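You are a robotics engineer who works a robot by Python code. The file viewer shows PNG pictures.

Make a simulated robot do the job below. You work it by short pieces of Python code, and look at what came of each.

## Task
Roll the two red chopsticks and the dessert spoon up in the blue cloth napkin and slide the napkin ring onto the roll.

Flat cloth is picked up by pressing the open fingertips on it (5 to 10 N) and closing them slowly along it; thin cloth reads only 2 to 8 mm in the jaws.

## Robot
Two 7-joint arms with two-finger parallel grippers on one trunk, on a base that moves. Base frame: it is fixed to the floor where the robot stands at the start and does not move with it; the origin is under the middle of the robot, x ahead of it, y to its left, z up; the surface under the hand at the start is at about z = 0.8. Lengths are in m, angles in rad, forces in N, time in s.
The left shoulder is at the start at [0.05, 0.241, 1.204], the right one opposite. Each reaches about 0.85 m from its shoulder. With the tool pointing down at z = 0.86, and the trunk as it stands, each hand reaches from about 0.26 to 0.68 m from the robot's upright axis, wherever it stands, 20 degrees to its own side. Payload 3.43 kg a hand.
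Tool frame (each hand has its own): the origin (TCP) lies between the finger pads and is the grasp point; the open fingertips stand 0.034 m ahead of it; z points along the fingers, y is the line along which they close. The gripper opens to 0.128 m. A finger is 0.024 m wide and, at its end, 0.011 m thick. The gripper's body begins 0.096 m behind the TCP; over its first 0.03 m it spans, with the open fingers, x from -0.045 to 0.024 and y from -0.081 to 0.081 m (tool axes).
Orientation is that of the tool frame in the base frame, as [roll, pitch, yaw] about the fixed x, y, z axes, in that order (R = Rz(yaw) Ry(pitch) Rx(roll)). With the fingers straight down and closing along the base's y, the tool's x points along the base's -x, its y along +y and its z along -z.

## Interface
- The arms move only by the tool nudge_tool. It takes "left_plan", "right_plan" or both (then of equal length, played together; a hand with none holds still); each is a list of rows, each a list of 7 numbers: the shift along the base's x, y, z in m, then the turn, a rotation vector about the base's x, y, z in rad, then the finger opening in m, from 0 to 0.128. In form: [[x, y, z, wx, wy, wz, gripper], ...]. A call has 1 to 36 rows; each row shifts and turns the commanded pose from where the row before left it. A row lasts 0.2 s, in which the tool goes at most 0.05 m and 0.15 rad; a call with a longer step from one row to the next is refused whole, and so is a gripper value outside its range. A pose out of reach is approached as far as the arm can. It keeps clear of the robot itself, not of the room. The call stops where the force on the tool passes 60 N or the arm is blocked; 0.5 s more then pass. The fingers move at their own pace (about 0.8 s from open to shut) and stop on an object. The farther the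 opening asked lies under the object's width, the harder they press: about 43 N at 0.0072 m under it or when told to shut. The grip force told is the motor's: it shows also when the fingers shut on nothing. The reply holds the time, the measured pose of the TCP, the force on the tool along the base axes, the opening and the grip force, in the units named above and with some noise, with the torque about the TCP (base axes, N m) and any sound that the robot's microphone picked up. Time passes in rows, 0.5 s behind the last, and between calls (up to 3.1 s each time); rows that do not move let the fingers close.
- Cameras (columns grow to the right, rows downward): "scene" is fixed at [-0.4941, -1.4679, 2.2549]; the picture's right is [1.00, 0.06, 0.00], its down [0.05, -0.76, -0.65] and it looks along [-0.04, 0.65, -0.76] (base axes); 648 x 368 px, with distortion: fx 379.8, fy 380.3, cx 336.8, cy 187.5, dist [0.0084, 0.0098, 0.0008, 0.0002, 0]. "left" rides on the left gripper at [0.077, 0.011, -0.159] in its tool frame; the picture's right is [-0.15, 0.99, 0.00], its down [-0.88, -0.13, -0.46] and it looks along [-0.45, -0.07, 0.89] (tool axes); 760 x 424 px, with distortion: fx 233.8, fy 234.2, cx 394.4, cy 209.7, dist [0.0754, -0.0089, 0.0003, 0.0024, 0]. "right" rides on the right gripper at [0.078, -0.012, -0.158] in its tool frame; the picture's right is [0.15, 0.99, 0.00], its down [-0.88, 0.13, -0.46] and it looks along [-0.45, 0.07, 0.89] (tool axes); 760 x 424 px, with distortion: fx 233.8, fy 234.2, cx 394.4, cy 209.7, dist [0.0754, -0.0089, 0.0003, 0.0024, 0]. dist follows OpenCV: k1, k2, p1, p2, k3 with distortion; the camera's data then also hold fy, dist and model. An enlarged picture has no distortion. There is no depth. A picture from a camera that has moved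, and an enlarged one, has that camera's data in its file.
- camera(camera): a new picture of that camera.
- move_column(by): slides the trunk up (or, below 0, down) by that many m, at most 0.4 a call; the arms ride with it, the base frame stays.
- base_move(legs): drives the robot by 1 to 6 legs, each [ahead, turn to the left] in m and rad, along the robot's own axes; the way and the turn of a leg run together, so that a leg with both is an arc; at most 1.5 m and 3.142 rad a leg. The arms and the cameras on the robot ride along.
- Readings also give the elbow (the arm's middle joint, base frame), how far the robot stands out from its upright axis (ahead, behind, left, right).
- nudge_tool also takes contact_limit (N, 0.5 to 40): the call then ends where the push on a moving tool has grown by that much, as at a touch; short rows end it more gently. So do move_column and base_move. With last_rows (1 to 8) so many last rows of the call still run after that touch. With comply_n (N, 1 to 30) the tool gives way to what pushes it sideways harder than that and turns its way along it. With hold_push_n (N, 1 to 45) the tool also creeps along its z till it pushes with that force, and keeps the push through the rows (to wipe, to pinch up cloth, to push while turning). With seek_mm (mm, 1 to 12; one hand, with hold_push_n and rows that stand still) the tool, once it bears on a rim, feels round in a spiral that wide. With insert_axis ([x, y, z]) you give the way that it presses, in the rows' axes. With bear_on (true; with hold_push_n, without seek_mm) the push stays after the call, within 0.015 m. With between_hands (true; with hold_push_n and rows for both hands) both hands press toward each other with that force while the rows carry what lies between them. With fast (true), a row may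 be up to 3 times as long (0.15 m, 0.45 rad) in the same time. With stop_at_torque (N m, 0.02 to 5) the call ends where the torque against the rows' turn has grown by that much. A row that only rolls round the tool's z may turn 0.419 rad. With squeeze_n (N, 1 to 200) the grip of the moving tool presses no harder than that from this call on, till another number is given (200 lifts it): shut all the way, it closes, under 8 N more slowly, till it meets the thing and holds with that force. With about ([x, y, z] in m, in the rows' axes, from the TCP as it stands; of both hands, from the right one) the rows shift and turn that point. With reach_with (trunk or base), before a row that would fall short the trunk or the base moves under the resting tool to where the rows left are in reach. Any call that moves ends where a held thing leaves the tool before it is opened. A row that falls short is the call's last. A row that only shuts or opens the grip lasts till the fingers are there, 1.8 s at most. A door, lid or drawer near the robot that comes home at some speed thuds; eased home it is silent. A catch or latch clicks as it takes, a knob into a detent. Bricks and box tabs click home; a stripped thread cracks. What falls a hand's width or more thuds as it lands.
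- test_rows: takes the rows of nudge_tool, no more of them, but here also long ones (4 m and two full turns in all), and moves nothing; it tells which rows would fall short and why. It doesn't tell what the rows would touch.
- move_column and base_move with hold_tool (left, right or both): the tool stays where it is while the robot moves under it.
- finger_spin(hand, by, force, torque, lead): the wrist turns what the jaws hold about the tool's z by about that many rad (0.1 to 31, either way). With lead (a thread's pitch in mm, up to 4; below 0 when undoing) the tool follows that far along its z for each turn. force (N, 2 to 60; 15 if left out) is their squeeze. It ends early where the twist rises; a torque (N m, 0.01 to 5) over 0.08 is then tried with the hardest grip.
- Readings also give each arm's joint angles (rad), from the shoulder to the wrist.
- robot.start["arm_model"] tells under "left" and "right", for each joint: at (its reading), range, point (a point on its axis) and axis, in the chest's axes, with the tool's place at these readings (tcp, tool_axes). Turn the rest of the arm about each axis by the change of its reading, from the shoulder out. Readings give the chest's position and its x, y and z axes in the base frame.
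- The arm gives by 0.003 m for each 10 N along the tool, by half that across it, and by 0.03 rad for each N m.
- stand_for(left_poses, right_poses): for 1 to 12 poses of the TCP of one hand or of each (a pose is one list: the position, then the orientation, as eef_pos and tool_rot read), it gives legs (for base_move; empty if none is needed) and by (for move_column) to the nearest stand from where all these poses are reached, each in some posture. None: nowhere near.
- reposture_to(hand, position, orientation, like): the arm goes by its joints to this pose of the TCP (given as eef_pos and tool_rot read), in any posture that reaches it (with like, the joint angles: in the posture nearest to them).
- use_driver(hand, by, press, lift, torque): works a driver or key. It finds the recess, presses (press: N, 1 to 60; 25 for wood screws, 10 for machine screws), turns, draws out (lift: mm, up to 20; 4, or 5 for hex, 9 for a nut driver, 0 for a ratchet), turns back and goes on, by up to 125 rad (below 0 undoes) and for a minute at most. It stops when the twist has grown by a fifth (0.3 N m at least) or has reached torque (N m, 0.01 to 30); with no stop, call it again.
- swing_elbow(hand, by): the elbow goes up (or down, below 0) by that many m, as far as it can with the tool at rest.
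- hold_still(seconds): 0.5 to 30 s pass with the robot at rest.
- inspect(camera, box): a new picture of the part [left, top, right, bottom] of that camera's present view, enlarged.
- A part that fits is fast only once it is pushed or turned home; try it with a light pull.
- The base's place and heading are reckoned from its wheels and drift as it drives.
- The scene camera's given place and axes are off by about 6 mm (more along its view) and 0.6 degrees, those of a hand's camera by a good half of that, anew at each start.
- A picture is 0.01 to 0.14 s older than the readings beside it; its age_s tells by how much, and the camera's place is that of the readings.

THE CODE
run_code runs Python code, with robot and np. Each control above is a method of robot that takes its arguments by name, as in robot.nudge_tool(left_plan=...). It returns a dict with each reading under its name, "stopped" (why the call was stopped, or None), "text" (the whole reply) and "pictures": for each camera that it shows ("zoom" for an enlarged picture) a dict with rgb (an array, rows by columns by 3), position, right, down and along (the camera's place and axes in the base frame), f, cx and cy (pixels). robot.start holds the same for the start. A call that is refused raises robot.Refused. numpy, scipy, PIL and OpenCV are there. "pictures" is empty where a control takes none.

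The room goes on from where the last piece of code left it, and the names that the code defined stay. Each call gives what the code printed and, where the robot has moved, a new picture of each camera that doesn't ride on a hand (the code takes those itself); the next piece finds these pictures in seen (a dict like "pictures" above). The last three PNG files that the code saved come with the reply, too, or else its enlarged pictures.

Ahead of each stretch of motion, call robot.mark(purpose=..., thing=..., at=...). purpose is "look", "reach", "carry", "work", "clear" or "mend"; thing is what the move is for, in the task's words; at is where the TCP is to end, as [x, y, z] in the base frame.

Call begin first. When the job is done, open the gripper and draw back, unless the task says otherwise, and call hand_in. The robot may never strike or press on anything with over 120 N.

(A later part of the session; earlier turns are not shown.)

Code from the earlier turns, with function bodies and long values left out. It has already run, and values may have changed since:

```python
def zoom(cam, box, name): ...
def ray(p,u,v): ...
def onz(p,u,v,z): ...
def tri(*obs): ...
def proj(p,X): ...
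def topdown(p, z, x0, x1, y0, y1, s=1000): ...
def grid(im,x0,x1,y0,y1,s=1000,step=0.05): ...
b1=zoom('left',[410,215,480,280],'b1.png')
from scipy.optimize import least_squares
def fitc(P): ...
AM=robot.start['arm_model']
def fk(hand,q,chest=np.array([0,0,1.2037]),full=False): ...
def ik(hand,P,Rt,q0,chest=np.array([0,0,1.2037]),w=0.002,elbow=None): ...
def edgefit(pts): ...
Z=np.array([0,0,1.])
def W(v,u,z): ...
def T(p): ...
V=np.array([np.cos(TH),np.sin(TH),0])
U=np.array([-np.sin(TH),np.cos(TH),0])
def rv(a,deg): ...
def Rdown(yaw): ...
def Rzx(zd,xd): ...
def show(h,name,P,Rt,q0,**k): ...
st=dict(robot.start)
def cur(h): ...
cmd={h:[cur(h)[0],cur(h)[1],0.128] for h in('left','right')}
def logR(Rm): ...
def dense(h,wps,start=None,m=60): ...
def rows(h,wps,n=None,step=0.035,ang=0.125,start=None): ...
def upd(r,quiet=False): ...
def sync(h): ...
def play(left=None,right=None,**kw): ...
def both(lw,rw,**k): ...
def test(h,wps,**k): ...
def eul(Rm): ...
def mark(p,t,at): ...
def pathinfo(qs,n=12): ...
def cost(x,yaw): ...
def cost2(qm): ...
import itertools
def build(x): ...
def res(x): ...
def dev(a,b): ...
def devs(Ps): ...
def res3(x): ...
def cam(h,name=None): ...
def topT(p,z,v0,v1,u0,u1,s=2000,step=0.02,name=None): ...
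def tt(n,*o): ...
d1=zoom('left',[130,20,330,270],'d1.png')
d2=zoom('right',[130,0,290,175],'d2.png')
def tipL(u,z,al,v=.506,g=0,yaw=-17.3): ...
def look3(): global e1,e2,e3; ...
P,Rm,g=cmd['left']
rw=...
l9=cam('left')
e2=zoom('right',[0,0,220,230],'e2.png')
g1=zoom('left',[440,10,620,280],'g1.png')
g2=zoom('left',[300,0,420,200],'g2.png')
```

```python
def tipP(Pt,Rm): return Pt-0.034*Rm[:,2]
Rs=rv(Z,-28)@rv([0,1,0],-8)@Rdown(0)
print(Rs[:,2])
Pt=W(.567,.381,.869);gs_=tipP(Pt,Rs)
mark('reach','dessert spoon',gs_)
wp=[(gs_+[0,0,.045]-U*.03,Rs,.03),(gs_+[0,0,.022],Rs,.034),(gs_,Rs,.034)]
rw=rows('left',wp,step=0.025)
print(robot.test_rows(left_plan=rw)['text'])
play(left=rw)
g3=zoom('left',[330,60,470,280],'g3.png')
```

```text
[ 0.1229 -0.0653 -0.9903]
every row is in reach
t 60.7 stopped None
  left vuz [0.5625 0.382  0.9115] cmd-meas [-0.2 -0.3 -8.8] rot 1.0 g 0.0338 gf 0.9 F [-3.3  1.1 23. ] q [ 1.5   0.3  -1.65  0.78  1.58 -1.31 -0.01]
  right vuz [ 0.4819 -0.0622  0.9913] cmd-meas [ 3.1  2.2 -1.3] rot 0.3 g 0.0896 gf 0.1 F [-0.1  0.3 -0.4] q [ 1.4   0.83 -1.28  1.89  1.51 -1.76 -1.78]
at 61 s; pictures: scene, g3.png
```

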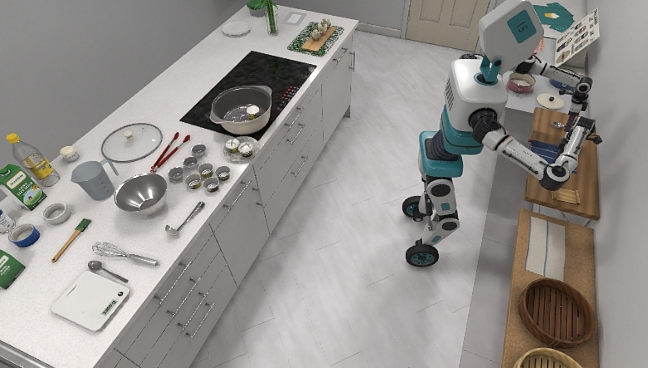

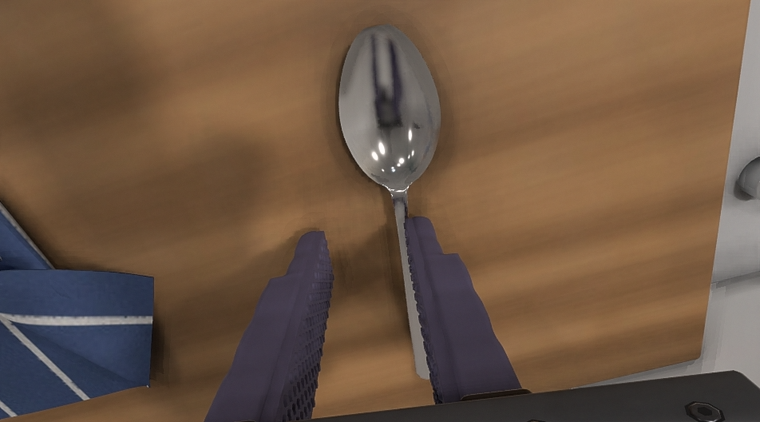

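```python
mark('mend','dessert spoon',gs_+[0,0,.028])
play(left=[[0,0,.014,0,0,0,.034],[0,0,.014,0,0,0,.034]])
g4=zoom('left',[330,60,470,280],'g4.png');l10=cam('left','l10.png');topT(l10,0.868,.42,.70,.14,.46,name='t10.png');
```

```text
t 61.8 stopped None
  left vuz [0.5622 0.3819 0.9269] cmd-meas [ 0.1 -0.2  3.8] rot 0.0 g 0.0338 gf 0.0 F [ 1.   0.  -0.4] q [ 1.52  0.31 -1.65  0.78  1.61 -1.33 -0.01]
  right vuz [ 0.4838 -0.0616  0.9896] cmd-meas [1.2 1.6 0.4] rot 0.3 g 0.0896 gf 0.0 F [ 0.7  0.9 -0.3] q [ 1.39  0.83 -1.28  1.89  1.5  -1.75 -1.78]
at 62 s; pictures: scene, g4.png, l10.png, t10.png
```

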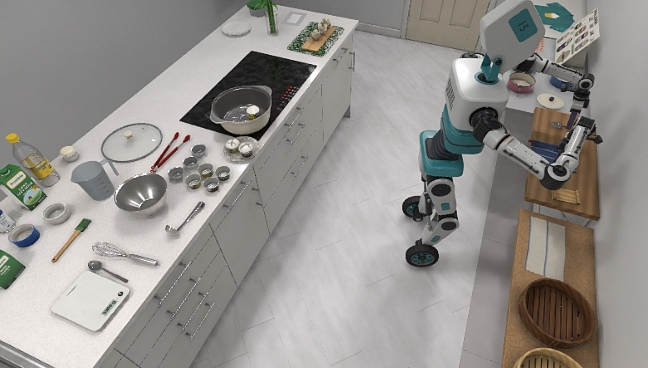

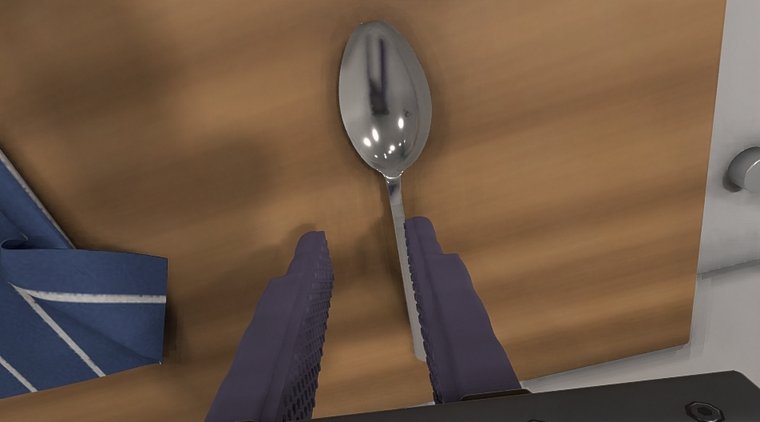

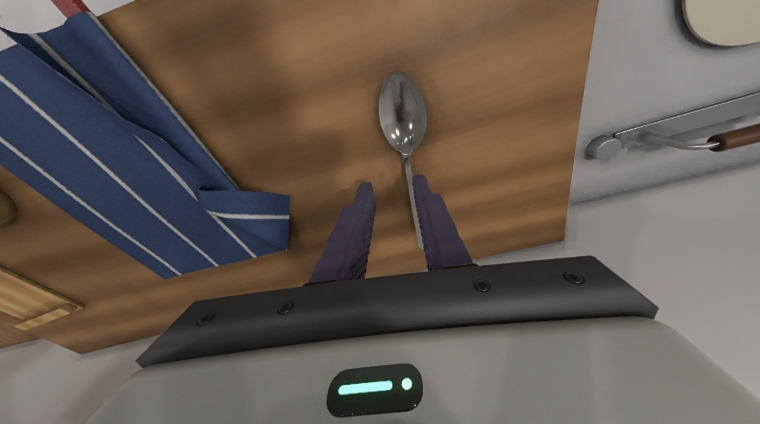

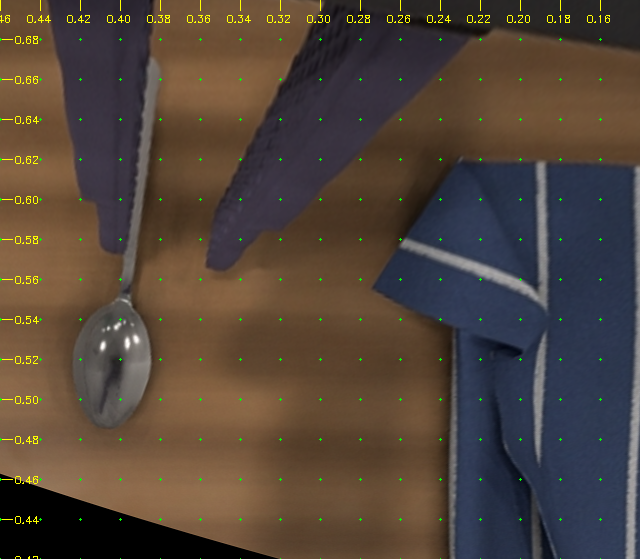

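```python
sp_tip=onz(g4,374,20,.877);sp_neck=onz(g4,393,178,.882);sp_mid=onz(g4,398,215,.881);sp_end=onz(g4,422,362,.866)
print(T(sp_tip),T(sp_neck),T(sp_mid),T(sp_end))
d=sp_neck-sp_tip;print(np.degrees(np.arctan2(d[1],d[0])));d=sp_end-sp_tip;syaw=np.degrees(np.arctan2(d[1],d[0]));print(syaw)
d[2]=0;d/=np.linalg.norm(d)
Pt=sp_tip+d*0.088;Pt[2]=0.870;print(T(Pt))
Rs=rv(Z,syaw)@rv([0,1,0],-8)@Rdown(0);gs_=tipP(Pt,Rs)
mark('reach','dessert spoon',gs_)
rw=rows('left',[(np.r_[gs_[:2],.930],Rs,.034)],step=.008)+[[0,0,0,0,0,0,.034]]+[[0,0,(gs_[2]-.930)/3,0,0,0,.034]]*3
play(left=rw,contact_limit=6)
g5=zoom('left',[330,60,470,280],'g5.png')
```

```text
[0.4854 0.4092 0.877 ] [0.5451 0.3992 0.882 ] [0.5636 0.3964 0.881 ] [0.6741 0.3824 0.866 ]
-28.198756635052895
-26.79599519178402
[0.5725 0.3968 0.87  ]
t 64.0 stopped None
  left vuz [0.5669 0.3963 0.9013] cmd-meas [1.  1.2 2.4] rot 0.3 g 0.0338 gf 0.0 F [-0.3  0.1 -0.6] q [ 1.47  0.27 -1.64  0.65  1.6  -1.3  -0.09]
  right vuz [ 0.484  -0.0618  0.9892] cmd-meas [1.  1.8 0.8] rot 0.3 g 0.0896 gf 0.1 F [ 0.1 -0.4 -0.2] q [ 1.39  0.83 -1.28  1.89  1.5  -1.75 -1.78]
at 64 s; pictures: scene, g5.png
```

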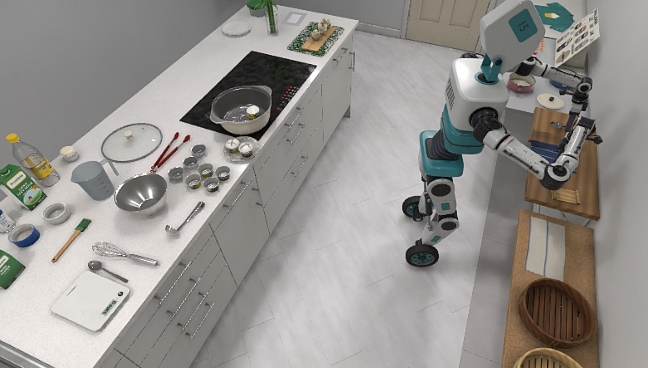

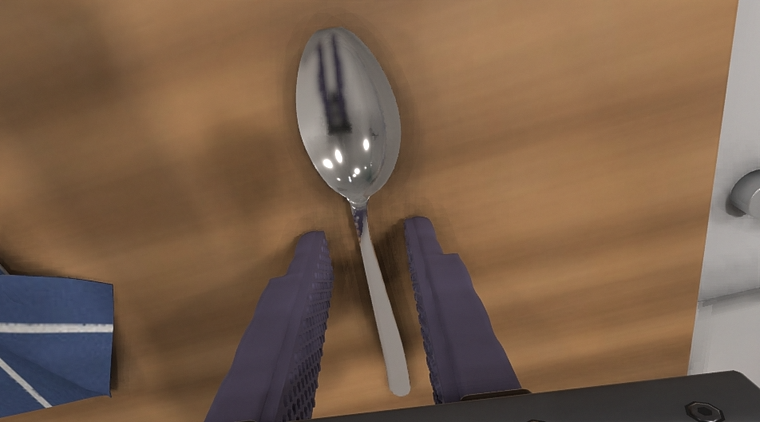

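```python
play(left=[[0,0,0,0,0,0,0]],squeeze_n=20)
g6=zoom('left',[330,60,470,280],'g6.png')
```

```text
t 66.5 stopped None
  left vuz [0.5668 0.3966 0.9016] cmd-meas [1.1 0.9 2.1] rot 0.3 g 0.0058 gf 22.9 F [-0.4 -0.1  1. ] q [ 1.47  0.27 -1.64  0.65  1.6  -1.3  -0.09]
  right vuz [ 0.484  -0.0619  0.9892] cmd-meas [1.  1.9 0.8] rot 0.3 g 0.0896 gf 0.1 F [-0.3  0.6 -0.8] q [ 1.39  0.83 -1.28  1.89  1.5  -1.75 -1.78]
at 67 s; pictures: scene, g6.png
```

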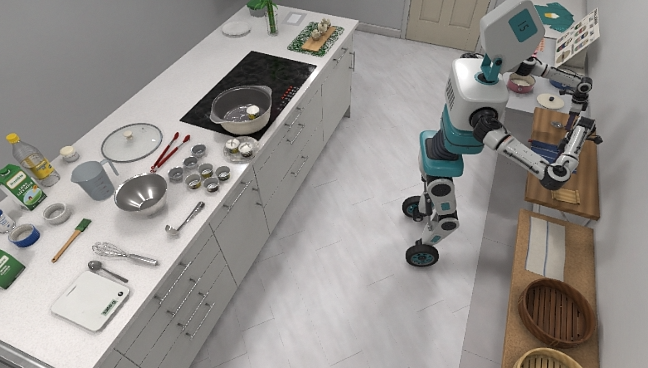

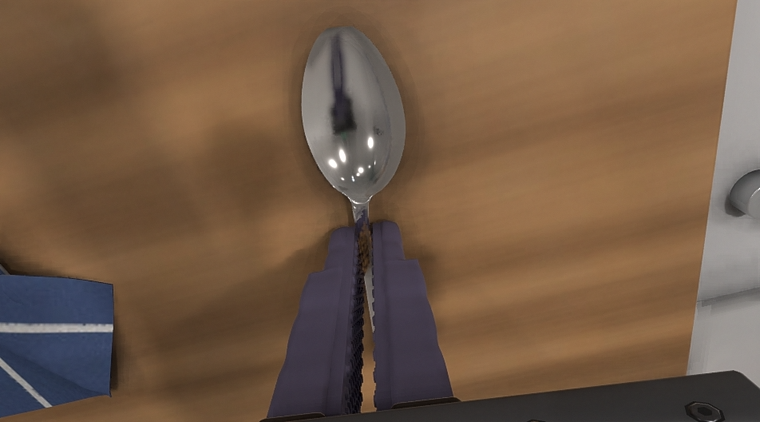

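```python
def Rsp(yaw): return rv(Z,yaw)@rv([0,1,0],-8)@Rdown(0)
Rf=Rsp(-198.7);Ptf=W(.4845,.2275,.8785)
mark('carry','dessert spoon',tipP(Ptf,Rf))
wp=[(gs_+[0,0,.035],Rs,0),(W(.54,.36,.965),Rsp(-70),0),(W(.505,.28,.965),Rsp(-150),0),(tipP(Ptf,Rf)+[0,0,.028],Rf,0)]
rw=rows('left',wp,ang=.14)
print(len(rw),robot.test_rows(left_plan=rw)['text'])
play(left=rw)
h1=zoom('left',[300,0,480,280],'h1.png');h2=zoom('right',[0,0,220,230],'h2.png');h3=zoom('scene',[530,120,590,165],'h3.png')
```

```text
23 every row is in reach
t 71.6 stopped None
  left vuz [0.4893 0.2264 0.9368] cmd-meas [-0.1  1.1  3.4] rot 0.1 g 0.0058 gf 22.4 F [0.1 0.8 0.2] q [ 1.52  0.14 -1.61  1.01  1.63 -1.63 -2.59]
  right vuz [ 0.484  -0.0619  0.9892] cmd-meas [1.  1.9 0.8] rot 0.3 g 0.0896 gf 0.0 F [ 0.2 -0.3  0.5] q [ 1.41  0.83 -1.3   1.89  1.52 -1.75 -1.78]
at 72 s; pictures: scene, h1.png, h2.png, h3.png
```

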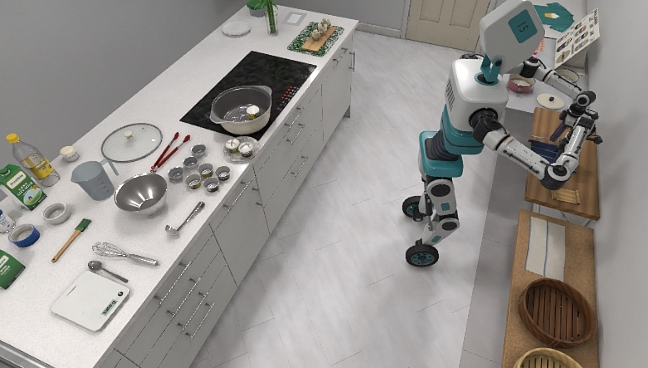

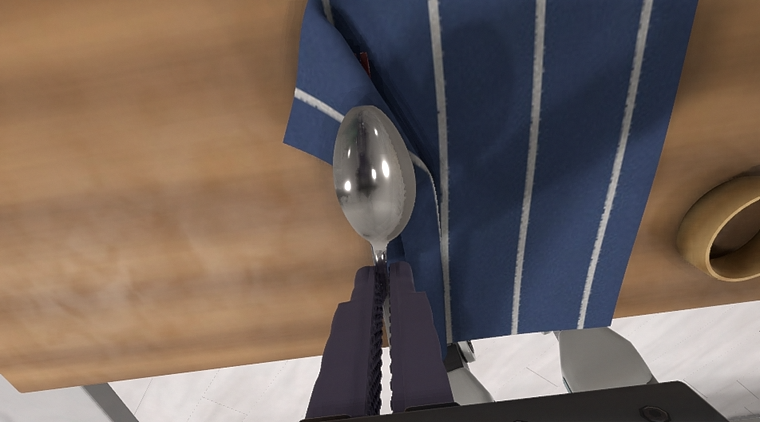

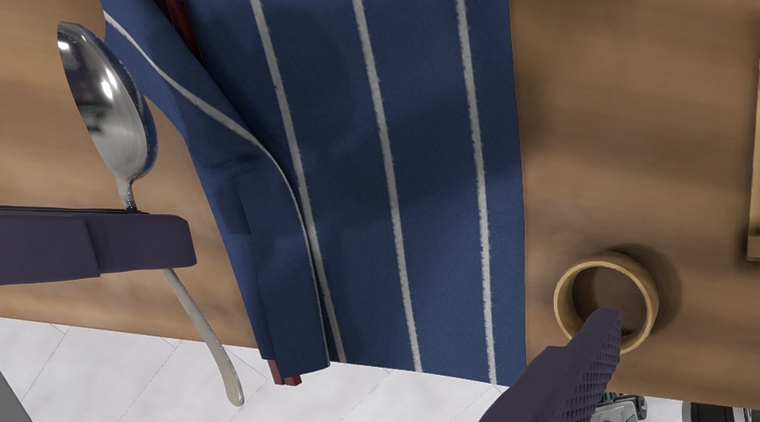

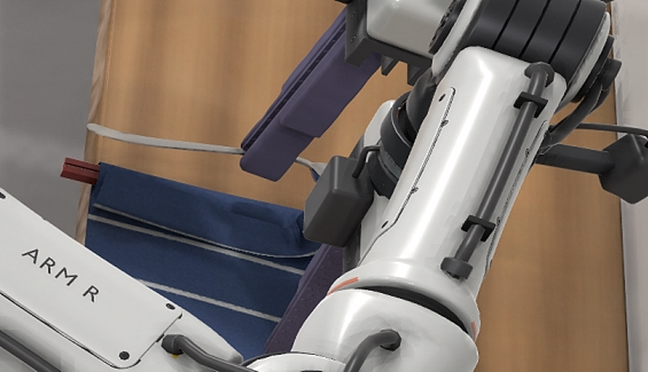

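```python
tt('handle end',(h2,238,405),(h3,88,127))
tt('chop end top L',(h2,277,384),(h3,66,158))
tt('bowl tip',(h1,366,106),(h2,66,23))
tt('neck',(h1,380,252),(h2,125,182))
print('chop tip',T(onz(h1,364,53,.867)),'crease',T(onz(h1,345,200,.866)))
print('end at z',T(onz(h2,238,405,.900)),T(onz(h2,238,405,.896)),'chop top',T(onz(h2,277,384,.870)),T(onz(h2,291,385,.870)))
```

```text
handle end [0.3788 0.2317 0.9083] [0.0087, 0.0087]
chop end top L [0.3768 0.2345 0.8783] [0.0092, 0.0092]
bowl tip [0.5707 0.2225 0.9133] [0.0014, 0.0014]
neck [0.5078 0.2267 0.9125] [0.0004, 0.0004]
chop tip [0.5897 0.2214 0.867 ] crease [0.5216 0.2452 0.866 ]
end at z [0.3788 0.228  0.9   ] [0.3759 0.2325 0.896 ] chop top [0.3778 0.2301 0.87  ] [0.3784 0.2208 0.87  ]
at 72 s; pictures: none, as the robot has not moved
```

```python
dd=-V*0.001-U*0.0005
rw=[[dd[0],dd[1],-.012,0,0,0,0]]+[[0,0,-.004,0,0,0,0]]*5
play(left=rw,contact_limit=2.5)
h1=zoom('left',[300,0,480,280],'h1.png');h2=zoom('right',[20,30,200,230],'h2.png');h3=zoom('scene',[530,125,580,160],'h3.png')
```

```text
t 73.7 stopped stopped in row 6 (left hand): the force on the tool changed by as much as was asked; the commanded pose now lies on the row's line, as far along as the tool got
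  left vuz [0.4868 0.2256 0.9077] cmd-meas [1.5 1.4 0.5] rot 0.1 g 0.0058 gf 22.5 F [0.1 0.  0.5] q [ 1.5   0.13 -1.66  1.    1.64 -1.57 -2.6 ]
  right vuz [ 0.4838 -0.062   0.9892] cmd-meas [1.2 2.  0.8] rot 0.3 g 0.0896 gf 0.0 F [ 0.1 -0.4 -0.2] q [ 1.42  0.83 -1.3   1.89  1.52 -1.75 -1.77]
clock: 73.7
left_eef_pos: [0.5334, 0.0576, 0.9077]
left_tool_rot: [-3.141, 0.142, -0.326]
left_force: [0.1, 0.0, 0.5]
left_ft_torque: [0.01, 0.04, -0.03]
left_gripper_width: 0.0058
left_gripper_force: 22.5
left_joint angles: [1.499, 0.133, -1.66, 1.004, 1.637, -1.571, -2.599]
left_elbow: [0.3587, 0.2637, 1.1807]
right_eef_pos: [0.4384, -0.2138, 0.9892]
right_tool_rot: [-3.141, -0.003, -0.33]
right_force: [0.0, -0.4, -0.2]
right_ft_torque: [-0.01, 0.02, 0.01]
right_gripper_width: 0.0896
right_gripper_force: 0.0
right_joint angles: [1.415, 0.834, -1.299, 1.888, 1.517, -1.751, -1.773]
right_elbow
at 74 s; pictures: scene, h1.png, h2.png, h3.png
```

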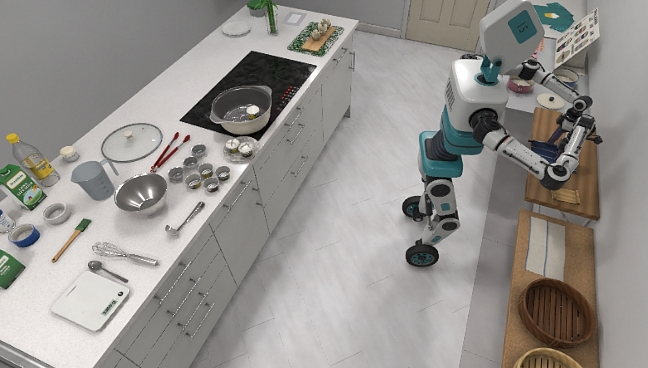

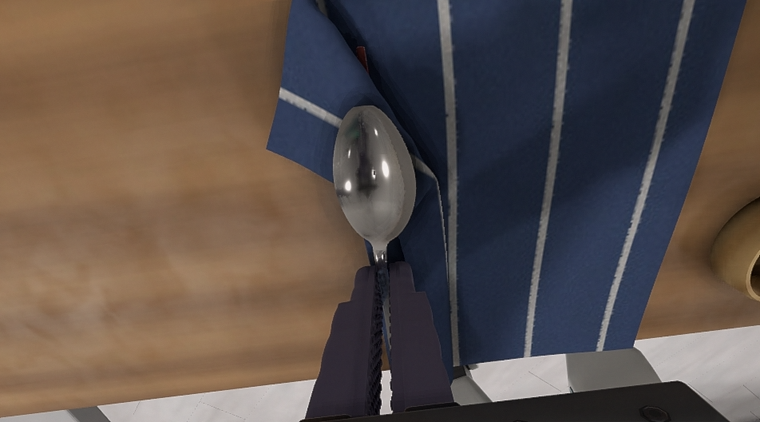

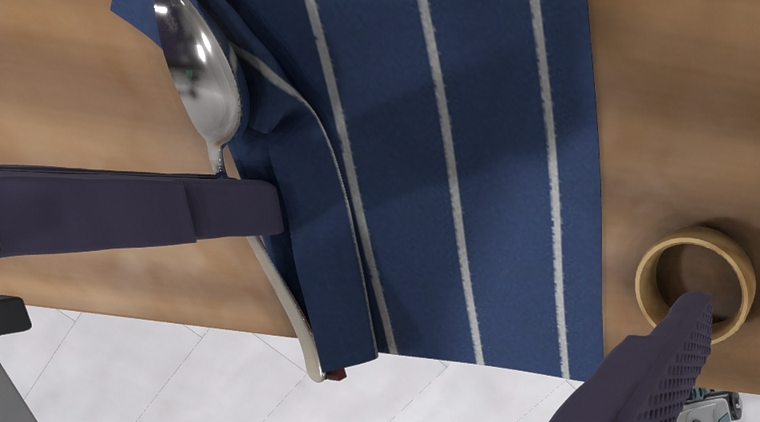

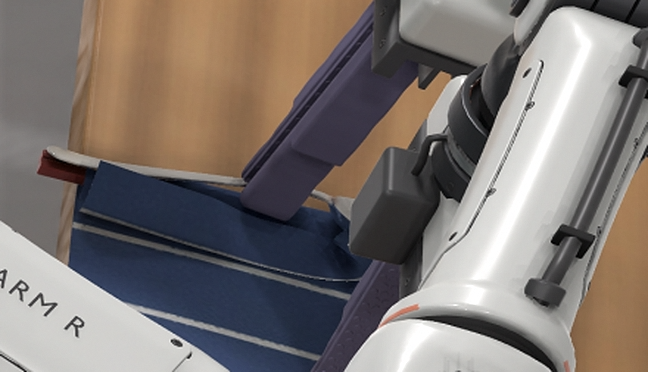

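```python
mark('clear','dessert spoon',W(.46,.235,.99))
play(left=[[0,0,0,0,0,0,.016]])
h1=zoom('left',[300,0,480,280],'h1.png');h2=zoom('right',[20,30,200,230],'h2.png')
ql=np.array(st['left_joint angles'])
qup=show('left','up',W(.47,.235,.985),rv(Z,20)@cmd['left'][1],ql)
RT=Rzx(V,U)
for Pp in (W(.31,.226,.92),W(.32,.226,.90),W(.365,.226,.869)):
    for q0_ in ([-.6,.05,-.24,1.98,2.4,-.2,2.2],):
        qG=show('left','G',Pp,RT,np.array(q0_))
        Ps=np.array([fk('left',qup*(1-f)+qG*f)[0] for f in np.linspace(0,1,11)])
        print(np.round(devs(Ps).max(),3));print(np.round([T(p) for p in Ps],2).T)
```

```text
t 74.5 stopped None
  left vuz [0.4867 0.2254 0.9076] cmd-meas [0.1 0.1 0.1] rot 0.0 g 0.0159 gf 0.0 F [ 0.4 -0.3  0.4] q [ 1.5   0.13 -1.66  1.    1.64 -1.57 -2.6 ]
  right vuz [ 0.4839 -0.0618  0.9892] cmd-meas [1.1 1.8 0.8] rot 0.3 g 0.0896 gf 0.1 F [-0.3  0.2 -0.5] q [ 1.42  0.83 -1.3   1.89  1.52 -1.75 -1.77]
left up err 0.0000 [ 1.62  0.25 -1.6   1.16  1.73 -1.66 -2.2 ] elbow [0.36 0.3  1.22] wrist [0.55 0.07 1.22]
left G err 0.0000 [-0.74  0.11 -0.25  2.24  2.4  -0.1   2.22] elbow [-0.14  0.27  0.96] wrist [0.14 0.19 0.92]
0.317
[[ 0.47  0.43  0.39  0.35  0.33  0.34  0.36  0.37  0.38  0.36  0.31]
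 [ 0.24  0.13  0.03 -0.04 -0.07 -0.08 -0.04  0.01  0.08  0.16  0.23]
 [ 0.98  0.93  0.92  0.94  0.99  1.03  1.05  1.05  1.02  0.97  0.92]]
left G err 0.0000 [-0.7   0.07 -0.24  2.15  2.4  -0.14  2.21] elbow [-0.13  0.26  0.95] wrist [0.15 0.19 0.9 ]
0.32
[[ 0.47  0.43  0.39  0.36  0.34  0.35  0.37  0.38  0.39  0.37  0.32]
 [ 0.24  0.13  0.03 -0.04 -0.07 -0.08 -0.05  0.01  0.08  0.15  0.23]
 [ 0.98  0.93  0.92  0.94  0.98  1.02  1.05  1.04  1.01  0.96  0.9 ]]
left G err 0.0000 [-0.54  0.02 -0.24  1.97  2.4  -0.16  2.2 ] elbow [-0.09  0.24  0.93] wrist [0.19 0.17 0.87]
0.319
[[ 0.47  0.44  0.41  0.38  0.37  0.38  0.4   0.42  0.43  0.41  0.36]
 [ 0.24  0.13  0.04 -0.03 -0.07 -0.07 -0.05  0.01  0.07  0.15  0.23]
 [ 0.98  0.94  0.93  0.95  0.99  1.02  1.04  1.03  1.    0.94  0.87]]
at 75 s; pictures: scene, h1.png, h2.png
```

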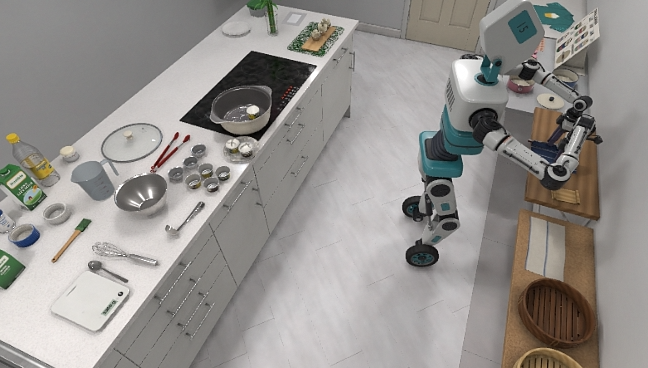

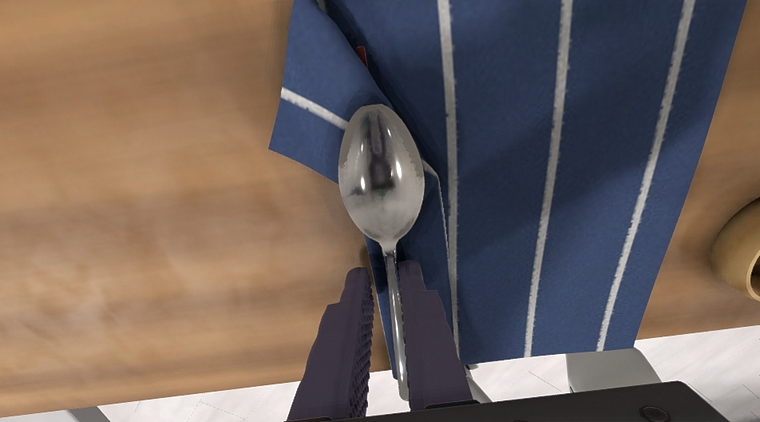

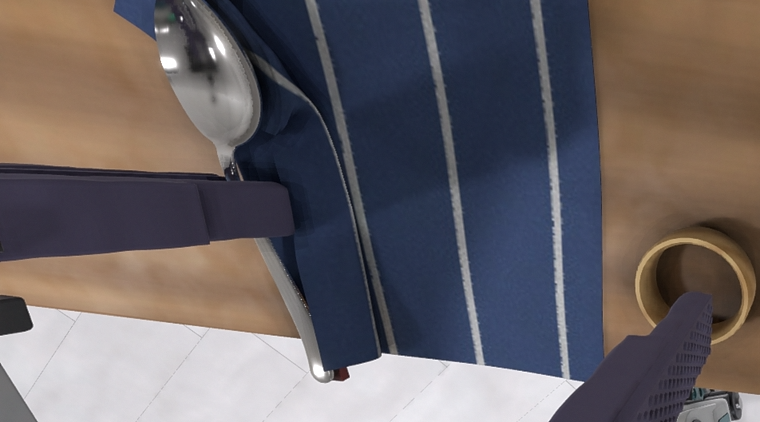

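```python
play(left=[[0,0,.001,0,0,0,g] for g in (.022,.028,.034,.04,.046)])
h1=zoom('left',[300,0,480,280],'h1.png');h2=zoom('right',[20,30,200,230],'h2.png');h3=zoom('scene',[530,125,580,160],'h3.png')
```

```text
t 75.8 stopped None
  left vuz [0.4868 0.226  0.9121] cmd-meas [-0.1 -0.4  0.6] rot 0.0 g 0.0458 gf 0.1 F [ 0.2 -0.5 -0.2] q [ 1.51  0.13 -1.66  1.01  1.64 -1.58 -2.6 ]
  right vuz [ 0.484  -0.0619  0.9892] cmd-meas [1.  1.9 0.8] rot 0.3 g 0.0896 gf 0.0 F [-0.1  0.5 -0.2] q [ 1.42  0.83 -1.3   1.89  1.52 -1.75 -1.77]
at 76 s; pictures: scene, h1.png, h2.png, h3.png
```

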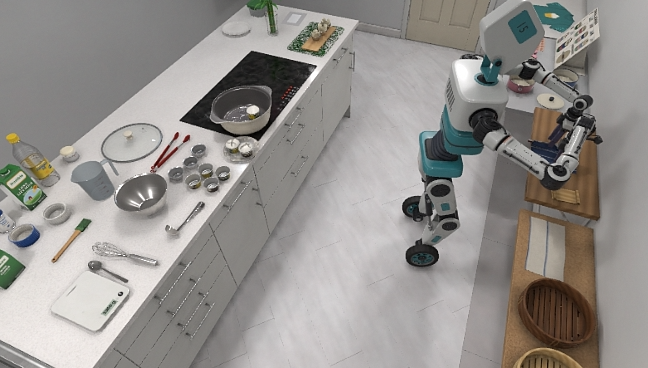

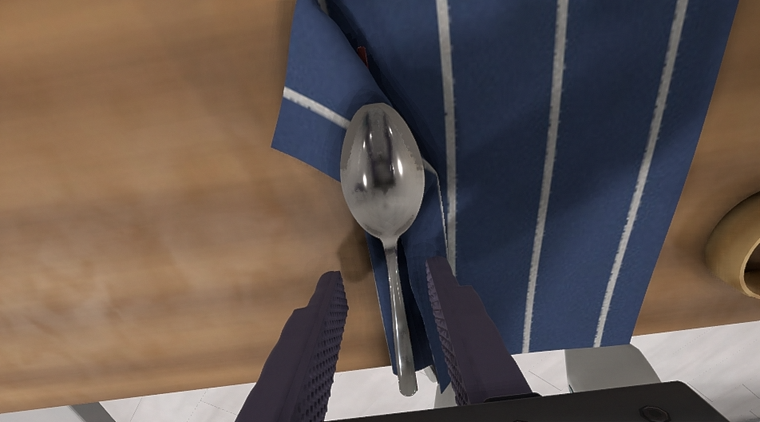

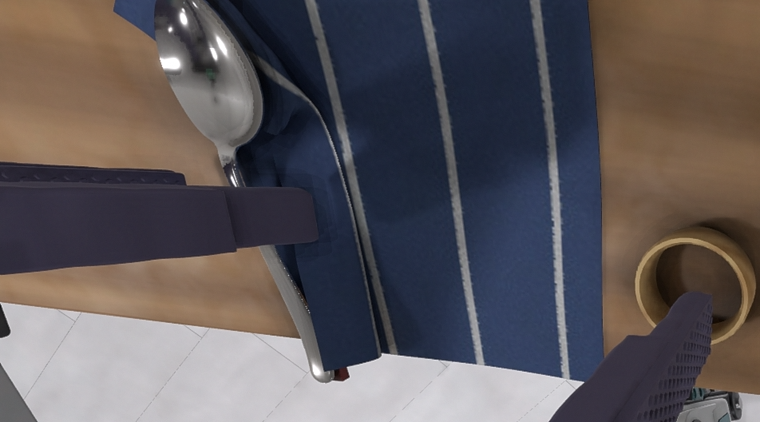

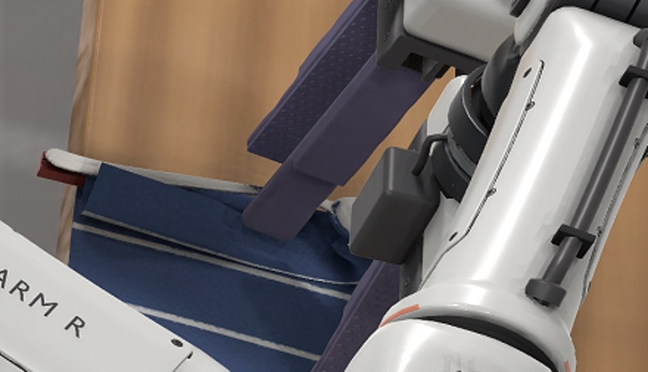

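```python
P0,R0,_=cmd['left']
def Rpr(pitch,roll,az=0): # tool z pitched up from down toward V, then rolled about its own z (roll 0: camera on far side / on top)
    return rv(Z,az)@rv(U,-pitch)@Rdown(161.3)@rv([0,0,1],roll)
print(np.round(np.degrees(np.linalg.norm(logR(Rpr(-8,0)@R0.T))),1),np.round(np.degrees(np.linalg.norm(logR(Rpr(90,-450)@RT.T))),1),np.round(np.degrees(np.linalg.norm(logR(Rpr(90,-90)@RT.T))),1),np.round(np.degrees(np.linalg.norm(logR(Rpr(90,-270)@RT.T))),1))
for roll in(-90,-270,-450):
    q=np.array(st['left_joint angles'])
    for f in np.linspace(0,1,25)[1:]:
        q,e=ik('left',W(.487-.17*f,.226,.91+.09*np.sin(np.pi*f)),Rpr(-8+98*f,roll*f),q,elbow=np.array([.36,.28,1.2])*(1-f)+f*np.array([-.13,.26,.95]))
    print(roll,round(e,4),np.round(q,2),np.round(T(Rpr(90,roll)[:,0]),2))
```

```text
0.1 0.0 0.0 180.0
-90 0.0 [-0.69  0.17 -0.29  2.19  0.05  0.09 -1.68] [0. 1. 0.]
-270 0.0 [-0.69  0.18 -0.3   2.19  0.27  0.09  1.25] [-0. -1. -0.]
-450 0.0001 [-0.75 -0.07 -0.16  2.19  1.84 -0.26  2.7 ] [0. 1. 0.]
at 76 s; pictures: none, as the robot has not moved
```

```python
def pathT(roll,Pend,n=12):
    wp=[(P0+[0,0,.035],R0,.046)]
    for f in np.linspace(0,1,n+1)[1:]:
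        Pz=np.interp(f,[0,.3,.7,1],[.947,1.0,.99,Pend[2]]);Pv=np.interp(f,[0,.3,.75,1],[.485,.43,.32,Pend@V])
        wp.append((W(Pv,.226,Pz),Rpr(-8+98*min(1,f*1.15),roll*f),.046))
    return wp
for roll in(-270,-450):
    wp=pathT(roll,W(.32,.226,.93))
    rw=rows('left',wp,step=.1,ang=.3);print(roll,len(rw),robot.test_rows(left_plan=rw)['text'])
wp=pathT(-270,W(.32,.226,.93))+[(W(.365,.226,.925),Rpr(90,-270),0)]
rw=rows('left',wp,step=.2,ang=.45)+[[0,0,0,*map(float,V*np.radians(20)),0]]*20
print(len(rw),robot.test_rows(left_plan=rw)['text'])
```

```text
-270 18 left hand would fall short: row 11, 12, 13, 14, 15, 16, 17, 18 (row 11: joint 4 at its end (1 is at the shoulder); short by 0.016 m and 0.297 rad; another posture of the arm reaches the last pose; with reach_with the robot looks for a place from which the rows are in reach)
-450 28 left hand would fall short: row 16, 17, 18, 19, 20, 21, 22, 23, 24, 25, 26, 27, 28 (row 16: joint 4 at its end (1 is at the shoulder); short by 0.009 m and 0.227 rad; another posture of the arm reaches the last pose; with reach_with the robot looks for a place from which the rows are in reach)
32 left hand would fall short: row 7, 8, 9, 10, 11, 32 (row 7: joint 4 at its end (1 is at the shoulder); short by 0.013 m and 0.244 rad; another posture of the arm reaches the last pose; with reach_with the robot looks for a place from which the rows are in reach)
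at 76 s; pictures: scene
```

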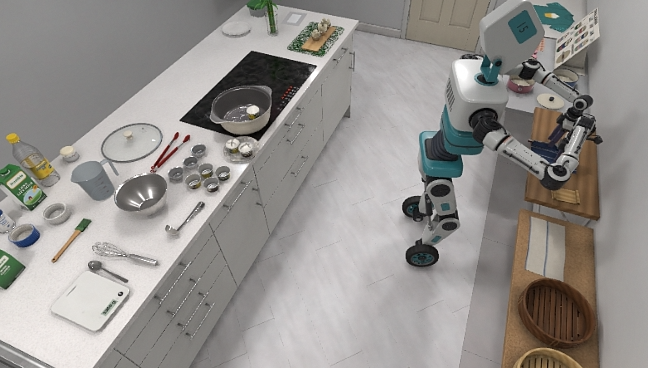

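```python
def pathT(roll,Pend,n=12,az=0,uoff=0):
    wp=[(P0+[0,0,.035],R0,.046)]
    for f in np.linspace(0,1,n+1)[1:]:
        Pz=np.interp(f,[0,.2,.6,1],[.947,.985,.97,Pend[2]]);Pv=np.interp(f,[0,.3,.65,1],[.485,.455,.40,Pend@V])
        wp.append((W(Pv,.226+uoff*np.sin(np.pi*f),Pz),Rpr(-8+98*min(1,f*1.3),roll*f,az*np.sin(np.pi*min(1,f*1.3))),.046))
    return wp
for roll in(-270,-450):
  for az in(-20,0,25):
    wp=pathT(roll,W(.33,.226,.925),az=az)
    rw=rows('left',wp,step=.1,ang=.3);print(roll,az,len(rw),robot.test_rows(left_plan=rw)['text'][:230])
```

```text
-270 -20 17 every row is in reach
-270 0 18 every row is in reach
-270 25 19 every row is in reach
-450 -20 27 left hand would fall short: row 22, 23, 24, 25, 26, 27 (row 22: the arm would meet the robot's body; short by 0.007 m and 0.227 rad; another posture of the arm reaches the last pose; with reach_with the robot looks for a place fro
-450 0 28 left hand would fall short: row 22, 23, 24, 25, 26, 27, 28 (row 22: the arm would meet the robot's body; short by 0.003 m and 0.105 rad; another posture of the arm reaches the last pose; with reach_with the robot looks for a place
-450 25 29 left hand would fall short: row 22, 23, 24, 25, 26, 27, 28, 29 (row 22: the arm would meet the robot's body; short by 0.004 m and 0.14 rad; another posture of the arm reaches the last pose; with reach_with the robot looks for a pl
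at 76 s; pictures: scene
```

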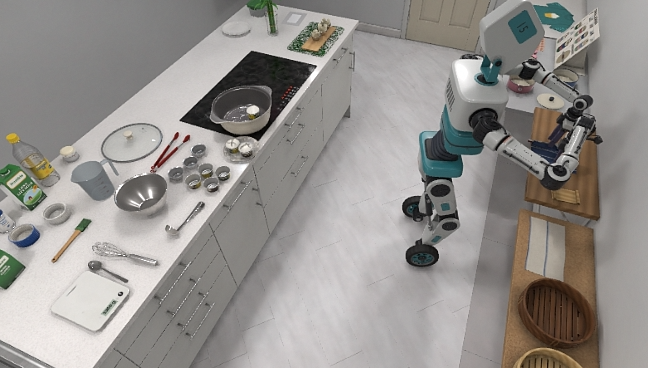

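```python
def pathT2(roll,Pend,az,uoff,n=14,k=1.3):
    wp=[(P0+[0,0,.035],R0,.046)]
    for f in np.linspace(0,1,n+1)[1:]:
        Pz=np.interp(f,[0,.2,.6,1],[.947,.985,.96,Pend[2]]);Pv=np.interp(f,[0,.3,.65,1],[.485,.455,.39,Pend@V])
        b=np.interp(f,[0,.5,.88,1],[0,1,1,0])
        wp.append((W(Pv,.226+uoff*b,Pz),Rpr(-8+98*min(1,f*k),roll*min(1,f/.95),az*b),.046))
    return wp
for az,uoff,ze in itertools.product((0,-10),(0.03,0.08),(.90,.95)):
    wp=pathT2(-450,W(.33,.226,ze),az,uoff)
    rw=rows('left',wp,step=.1,ang=.27);print(az,uoff,ze,len(rw),robot.test_rows(left_plan=rw)['text'][:200])
```

```text
0 0.03 0.9 31 left hand would fall short: row 31 (row 31: joint 7 at its end (1 is at the shoulder); short by 0.025 m and 0.244 rad; another posture of the arm reaches the last pose; with reach_with the robot looks
0 0.03 0.95 31 left hand would fall short: row 29, 30, 31 (row 29: the arm would meet the robot's body; short by 0.001 m and 0.052 rad; another posture of the arm reaches the last pose; with reach_with the robot loo
0 0.08 0.9 31 left hand would fall short: row 31 (row 31: the arm would meet the robot's body; short by 0.019 m and 0.087 rad; another posture of the arm reaches the last pose; with reach_with the robot looks for a
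0 0.08 0.95 31 left hand would fall short: row 30, 31 (row 30: the arm would meet the robot's body; short by 0.016 m and 0.244 rad; another posture of the arm reaches the last pose; with reach_with the robot looks f
-10 0.03 0.9 30 left hand would fall short: row 30 (row 30: the arm would meet the robot's body; short by 0.017 m and 0.175 rad; another posture of the arm reaches the last pose; with reach_with the robot looks for a
-10 0.03 0.95 30 left hand would fall short: row 29, 30 (row 29: the arm would meet the robot's body; short by 0.006 m and 0.192 rad; another posture of the arm reaches the last pose; with reach_with the robot looks f
-10 0.08 0.9 30 left hand would fall short: row 30 (row 30: the arm would meet the robot's body; short by 0.037 m and 0.175 rad; another posture of the arm reaches the last pose; with reach_with the robot looks for a
-10 0.08 0.95 30 left hand would fall short: row 29, 30 (row 29: the arm would meet the robot's body; short by 0.012 m and 0.175 rad; another posture of the arm reaches the last pose; with reach_with the robot looks f
at 76 s; pictures: scene
```

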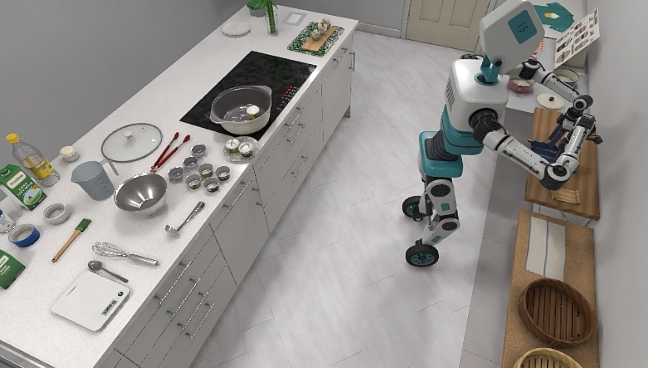

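```python
def family(hand,P,Rt,dz,q0,offs):
    ch=np.array([0,0,1.2037+dz]);q=np.array(q0,float)
    for eu in offs:
        rgw=np.array(AM[hand]['range'],float);rgw[4]=[-9,9];rgw[6]=[-9,9]
        def f(q):
            p,r,pts=fk(hand,q,ch,True);return np.r_[p-P,.3*logR(r@Rt.T),.3*(pts[3]@U-eu)]
        s=least_squares(f,q,bounds=(rgw[:,0],rgw[:,1]));q=s.x
        print(dz,eu,np.round(q,2),'elbow',np.round(fk(hand,q,ch,True)[2][3],3))
for dz in(0,-.06,-.10):
    family('left',W(.365,.226,.869),RT,dz,[-.5,.2,-.4,1.98,1.6,.3,3.0],[.32,.28,.26,.245,.23])
```

```text
0 0.32 [-0.37  0.4  -0.57  1.97  1.32  0.36  3.52] elbow [-0.04   0.351  0.928]
0 0.28 [-0.45  0.27 -0.45  1.97  1.05  0.22  3.71] elbow [-0.063  0.317  0.924]
0 0.26 [-0.47  0.21 -0.39  1.97  0.78  0.17  3.94] elbow [-0.073  0.299  0.924]
0 0.245 [-0.49  0.17 -0.35  1.97  0.46  0.13  4.23] elbow [-0.079  0.285  0.924]
0 0.23 [-0.51  0.12 -0.31  1.97  0.03  0.12  4.63] elbow [-0.084  0.271  0.925]
-0.06 0.32 [-0.4   0.4  -0.53  2.18  1.87  0.33  2.95] elbow [-0.046  0.353  0.87 ]
-0.06 0.28 [-0.46  0.28 -0.43  2.18  1.98  0.2   2.76] elbow [-0.068  0.319  0.867]
-0.06 0.26 [-0.49  0.22 -0.39  2.18  2.15  0.14  2.56] elbow [-0.077  0.301  0.867]
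-0.06 0.245 [-0.51  0.17 -0.35  2.18  2.41  0.1   2.26] elbow [-0.083  0.287  0.867]
-0.06 0.23 [-0.53  0.12 -0.32  2.18  2.95  0.07  1.7 ] elbow [-0.089  0.273  0.868]
-0.1 0.32 [-0.39  0.4  -0.52  2.31  2.23  0.38  2.58] elbow [-0.043  0.352  0.829]
-0.1 0.28 [-0.45  0.28 -0.43  2.31  2.46  0.28  2.28] elbow [-0.065  0.318  0.825]
-0.1 0.26 [-0.48  0.21 -0.39  2.31  2.64  0.24  2.06] elbow [-0.074  0.3    0.825]
-0.1 0.245 [-0.5   0.17 -0.36  2.31  2.82  0.22  1.85] elbow [-0.08   0.286  0.825]
-0.1 0.23 [-0.52  0.12 -0.33  2.31  3.03  0.21  1.61] elbow [-0.086  0.272  0.826]
at 76 s; pictures: none, as the robot has not moved
```

```python
mark('reach','chopsticks and dessert spoon',W(.366,.226,.869))
wp=[(P0+[0,0,.04],R0,.046),(W(.475,.235,1.02),Rpr(0,-30),.046),(W(.46,.245,1.05),Rpr(14,-75),.046)]
rw=rows('left',wp,ang=.145);print(len(rw),robot.test_rows(left_plan=rw)['text'])
play(left=rw)
r=robot.move_column(by=-0.06,hold_tool='right');upd(r);print(r['text'][-400:]);sync('left');sync('right')
```

```text
11 every row is in reach
t 78.5 stopped None
  left vuz [0.4599 0.2445 1.0523] cmd-meas [ 0.1  0.5 -2.3] rot 0.6 g 0.0458 gf 0.1 F [-0.5 -0.5  0.1] q [ 1.76  0.5  -1.57  1.67  1.56 -1.48 -0.98]
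  right vuz [ 0.4839 -0.062   0.9893] cmd-meas [1.1 2.  0.7] rot 0.3 g 0.0896 gf 0.0 F [ 0.1 -0.9 -0.7] q [ 1.42  0.83 -1.3   1.89  1.52 -1.75 -1.77]
t 80.0 stopped None
  left vuz [0.46   0.2439 0.9913] cmd-meas [-0.   1.1 58.7] rot 0.4 g 0.0458 gf 0.0 F [-0.5 -0.4 -0.3] q [ 1.75  0.5  -1.57  1.67  1.55 -1.48 -0.98]
  right vuz [ 0.4838 -0.0621  0.9896] cmd-meas [1.2 2.1 0.4] rot 0.3 g 0.0896 gf 0.0 F [-0.7 -0.1 -0.1] q [ 1.52  0.81 -1.24  1.86  1.62 -1.86 -1.76]
ipper_width: 0.0896
right_gripper_force: 0.0
right_joint angles: [1.517, 0.808, -1.236, 1.855, 1.616, -1.862, -1.763]
right_elbow: [0.2769, -0.4528, 1.1387]
trunk travel left (down, up): [-0.313, 0.088]
robot x, y, heading: [-0.0006, 0.0039, 0.002]
stands out: [0.557, 0.28, 0.429, 0.521]
chest position: [0.0007, 0.0008, 1.1444]
chest axes: [[1.0, 0.0, 0.0001], [0.0, 1.0, 0.0], [-0.0001, 0.0, 1.0]]
at 80 s; pictures: scene
```

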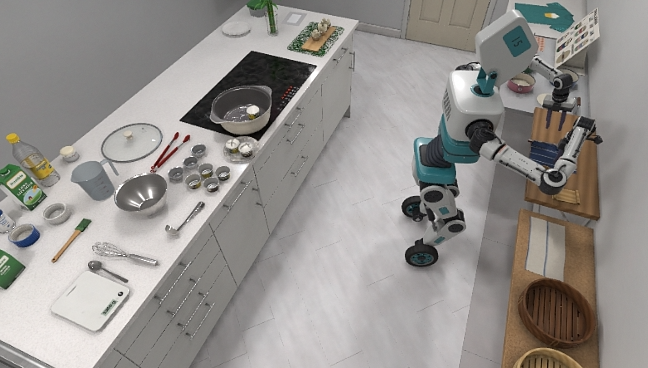

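```python
def pathT3(uoff,az,k=1.5,n=12,zm=.945):
    wp=[]
    for f in np.linspace(0,1,n+1)[1:]:
        Pz=np.interp(f,[0,.5,.8,1],[.991,zm,.905,.875]);Pv=np.interp(f,[0,.5,.8,1],[.46,.40,.34,.325])
        b=np.interp(f,[0,.4,.8,1],[0,1,1,0])
        wp.append((W(Pv,np.interp(f,[0,1],[.244,.226])+uoff*b,Pz),Rpr(14+76*min(1,f*k),-75-375*min(1,f/.92),az*b),.046))
    return wp
for az,uoff in itertools.product((0,-8),(0.0,0.03,0.06)):
    wp=pathT3(uoff,az)+[(W(.365,.226,.869),Rpr(90,-450),.046)]
    rw=rows('left',wp,step=.1,ang=.27);print(az,uoff,len(rw),robot.test_rows(left_plan=rw)['text'][:200])
```

```text
0 0.0 26 left hand would fall short: row 23, 24, 25, 26 (row 23: the arm would meet the robot's body; short by 0.009 m and 0.314 rad; another posture of the arm reaches the last pose; with reach_with the robot
0 0.03 26 left hand would fall short: row 24, 25, 26 (row 24: the arm would meet the robot's body; short by 0.004 m and 0.157 rad; another posture of the arm reaches the last pose; with reach_with the robot loo
0 0.06 26 left hand would fall short: row 24, 25, 26 (row 24: the arm would meet the robot's body; short by 0.004 m and 0.14 rad; another posture of the arm reaches the last pose; with reach_with the robot look
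-8 0.0 26 left hand would fall short: row 25, 26 (row 25: the arm would meet the robot's body; short by 0.007 m and 0.297 rad; another posture of the arm reaches the last pose; with reach_with the robot looks f
-8 0.03 26 left hand would fall short: row 25, 26 (row 25: the arm would meet the robot's body; short by 0.01 m and 0.297 rad; another posture of the arm reaches the last pose; with reach_with the robot looks fo
-8 0.06 26 left hand would fall short: row 24, 25, 26 (row 24: the arm would meet the robot's body; short by 0.002 m and 0.07 rad; another posture of the arm reaches the last pose; with reach_with the robot look
at 80 s; pictures: scene
```

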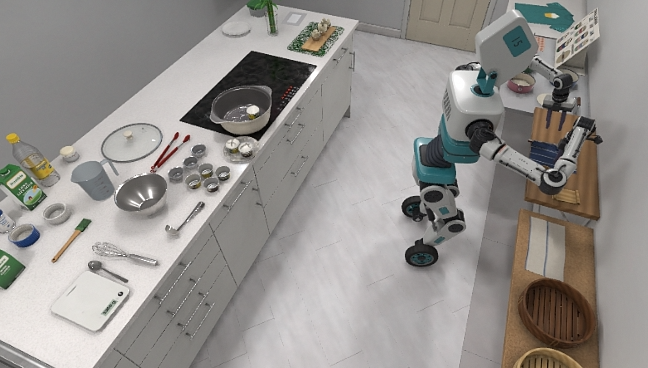

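```python
wp=[]
for f in np.linspace(0,1,9)[1:]:
    wp.append((W(np.interp(f,[0,.6,1],[.46,.40,.33]),.244,np.interp(f,[0,.6,1],[.991,.955,.92])),Rpr(14+76*min(1,f*1.15),-75-205*f),.046))
rw=rows('left',wp,ang=.145);print(len(rw));tx=robot.test_rows(left_plan=rw)['text'];print(tx)
if 'every' in tx:
    play(left=rw)
    CH=np.array(st['chest position'])
    ql=np.array(st['left_joint angles']);Pp=W(.322,.227,.872)
    qG,e=ik('left',Pp,RT,np.array([-.6,.28,-.43,2.3,2.0,.2,2.7]),chest=CH);print(e,qG)
    Ps=np.array([fk('left',ql*(1-f)+qG*f,CH)[0] for f in np.linspace(0,1,11)]);print(np.round([T(p) for p in Ps],3).T)
```

```text
27
every row is in reach
t 86.0 stopped None
  left vuz [0.3288 0.2461 0.9191] cmd-meas [ 1.2 -2.1  0.9] rot 0.3 g 0.0458 gf 0.0 F [ 0.5 -0.2  0.1] q [-0.48  0.58 -0.49  2.41 -1.07 -0.44  3.01]
  right vuz [ 0.4841 -0.0619  0.9894] cmd-meas [-0.3 -0.2  0.2] rot 0.0 g 0.0896 gf 0.1 F [-0.7  0.8 -0.6] q [ 1.52  0.81 -1.23  1.85  1.62 -1.87 -1.76]
3.055455172620302e-05 [-0.6848  0.1531 -0.2948  2.2655  1.9723 -0.0028  2.6692]
[[0.329 0.328 0.325 0.321 0.319 0.318 0.319 0.321 0.322 0.323 0.322]
 [0.247 0.231 0.212 0.193 0.178 0.17  0.17  0.178 0.192 0.209 0.227]
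 [0.919 0.891 0.872 0.864 0.865 0.871 0.879 0.886 0.888 0.884 0.872]]
at 86 s; pictures: scene
```

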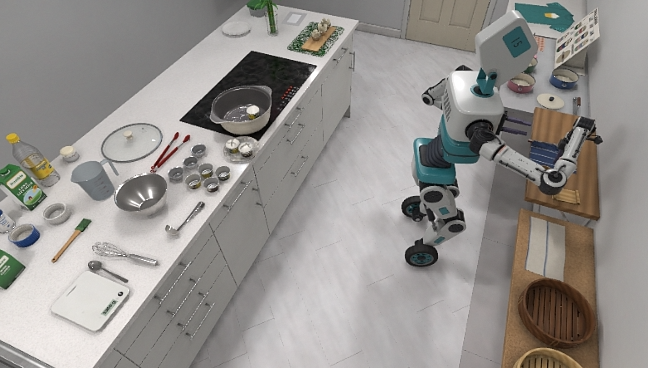

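```python
Pp=W(.328,.227,.868)
family('left',Pp,RT,CH[2]-1.2037,[-.6,.3,-.4,2.2,1.8,.3,3.0],[.30,.28,.265,.25,.24])
qG,e=ik('left',Pp,RT,np.array([-.6,.22,-.36,2.27,1.8,.1,2.85]),chest=CH,w=.02);qG,e=ik('left',Pp,RT,qG,chest=CH);print(e,qG)
Ps=np.array([fk('left',ql*(1-f)+qG*f,CH)[0] for f in np.linspace(0,1,11)]);print(np.round([T(p) for p in Ps],3).T)
l11=cam('left','l11.png')
```

```text
-0.06109999999999993 0.3 [-0.57  0.38 -0.45  2.24  1.62  0.25  3.14] elbow [-0.092  0.348  0.888]
-0.06109999999999993 0.28 [-0.6   0.32 -0.4   2.24  1.6   0.18  3.13] elbow [-0.103  0.33   0.887]
-0.06109999999999993 0.265 [-0.62  0.27 -0.37  2.24  1.59  0.13  3.12] elbow [-0.11   0.317  0.887]
-0.06109999999999993 0.25 [-0.64  0.22 -0.34  2.24  1.57  0.08  3.12] elbow [-0.116  0.303  0.887]
-0.06109999999999993 0.24 [-0.65  0.19 -0.32  2.24  1.54  0.04  3.13] elbow [-0.12   0.294  0.888]
1.480238466945268e-05 [-0.6614  0.148  -0.2983  2.2427  1.7849 -0.0015  2.8581]
[[0.329 0.329 0.327 0.324 0.323 0.322 0.323 0.325 0.328 0.329 0.328]
 [0.247 0.232 0.215 0.197 0.183 0.175 0.174 0.18  0.193 0.209 0.227]
 [0.919 0.892 0.873 0.864 0.863 0.867 0.874 0.88  0.882 0.879 0.868]]
at 86 s; pictures: l11.png
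```

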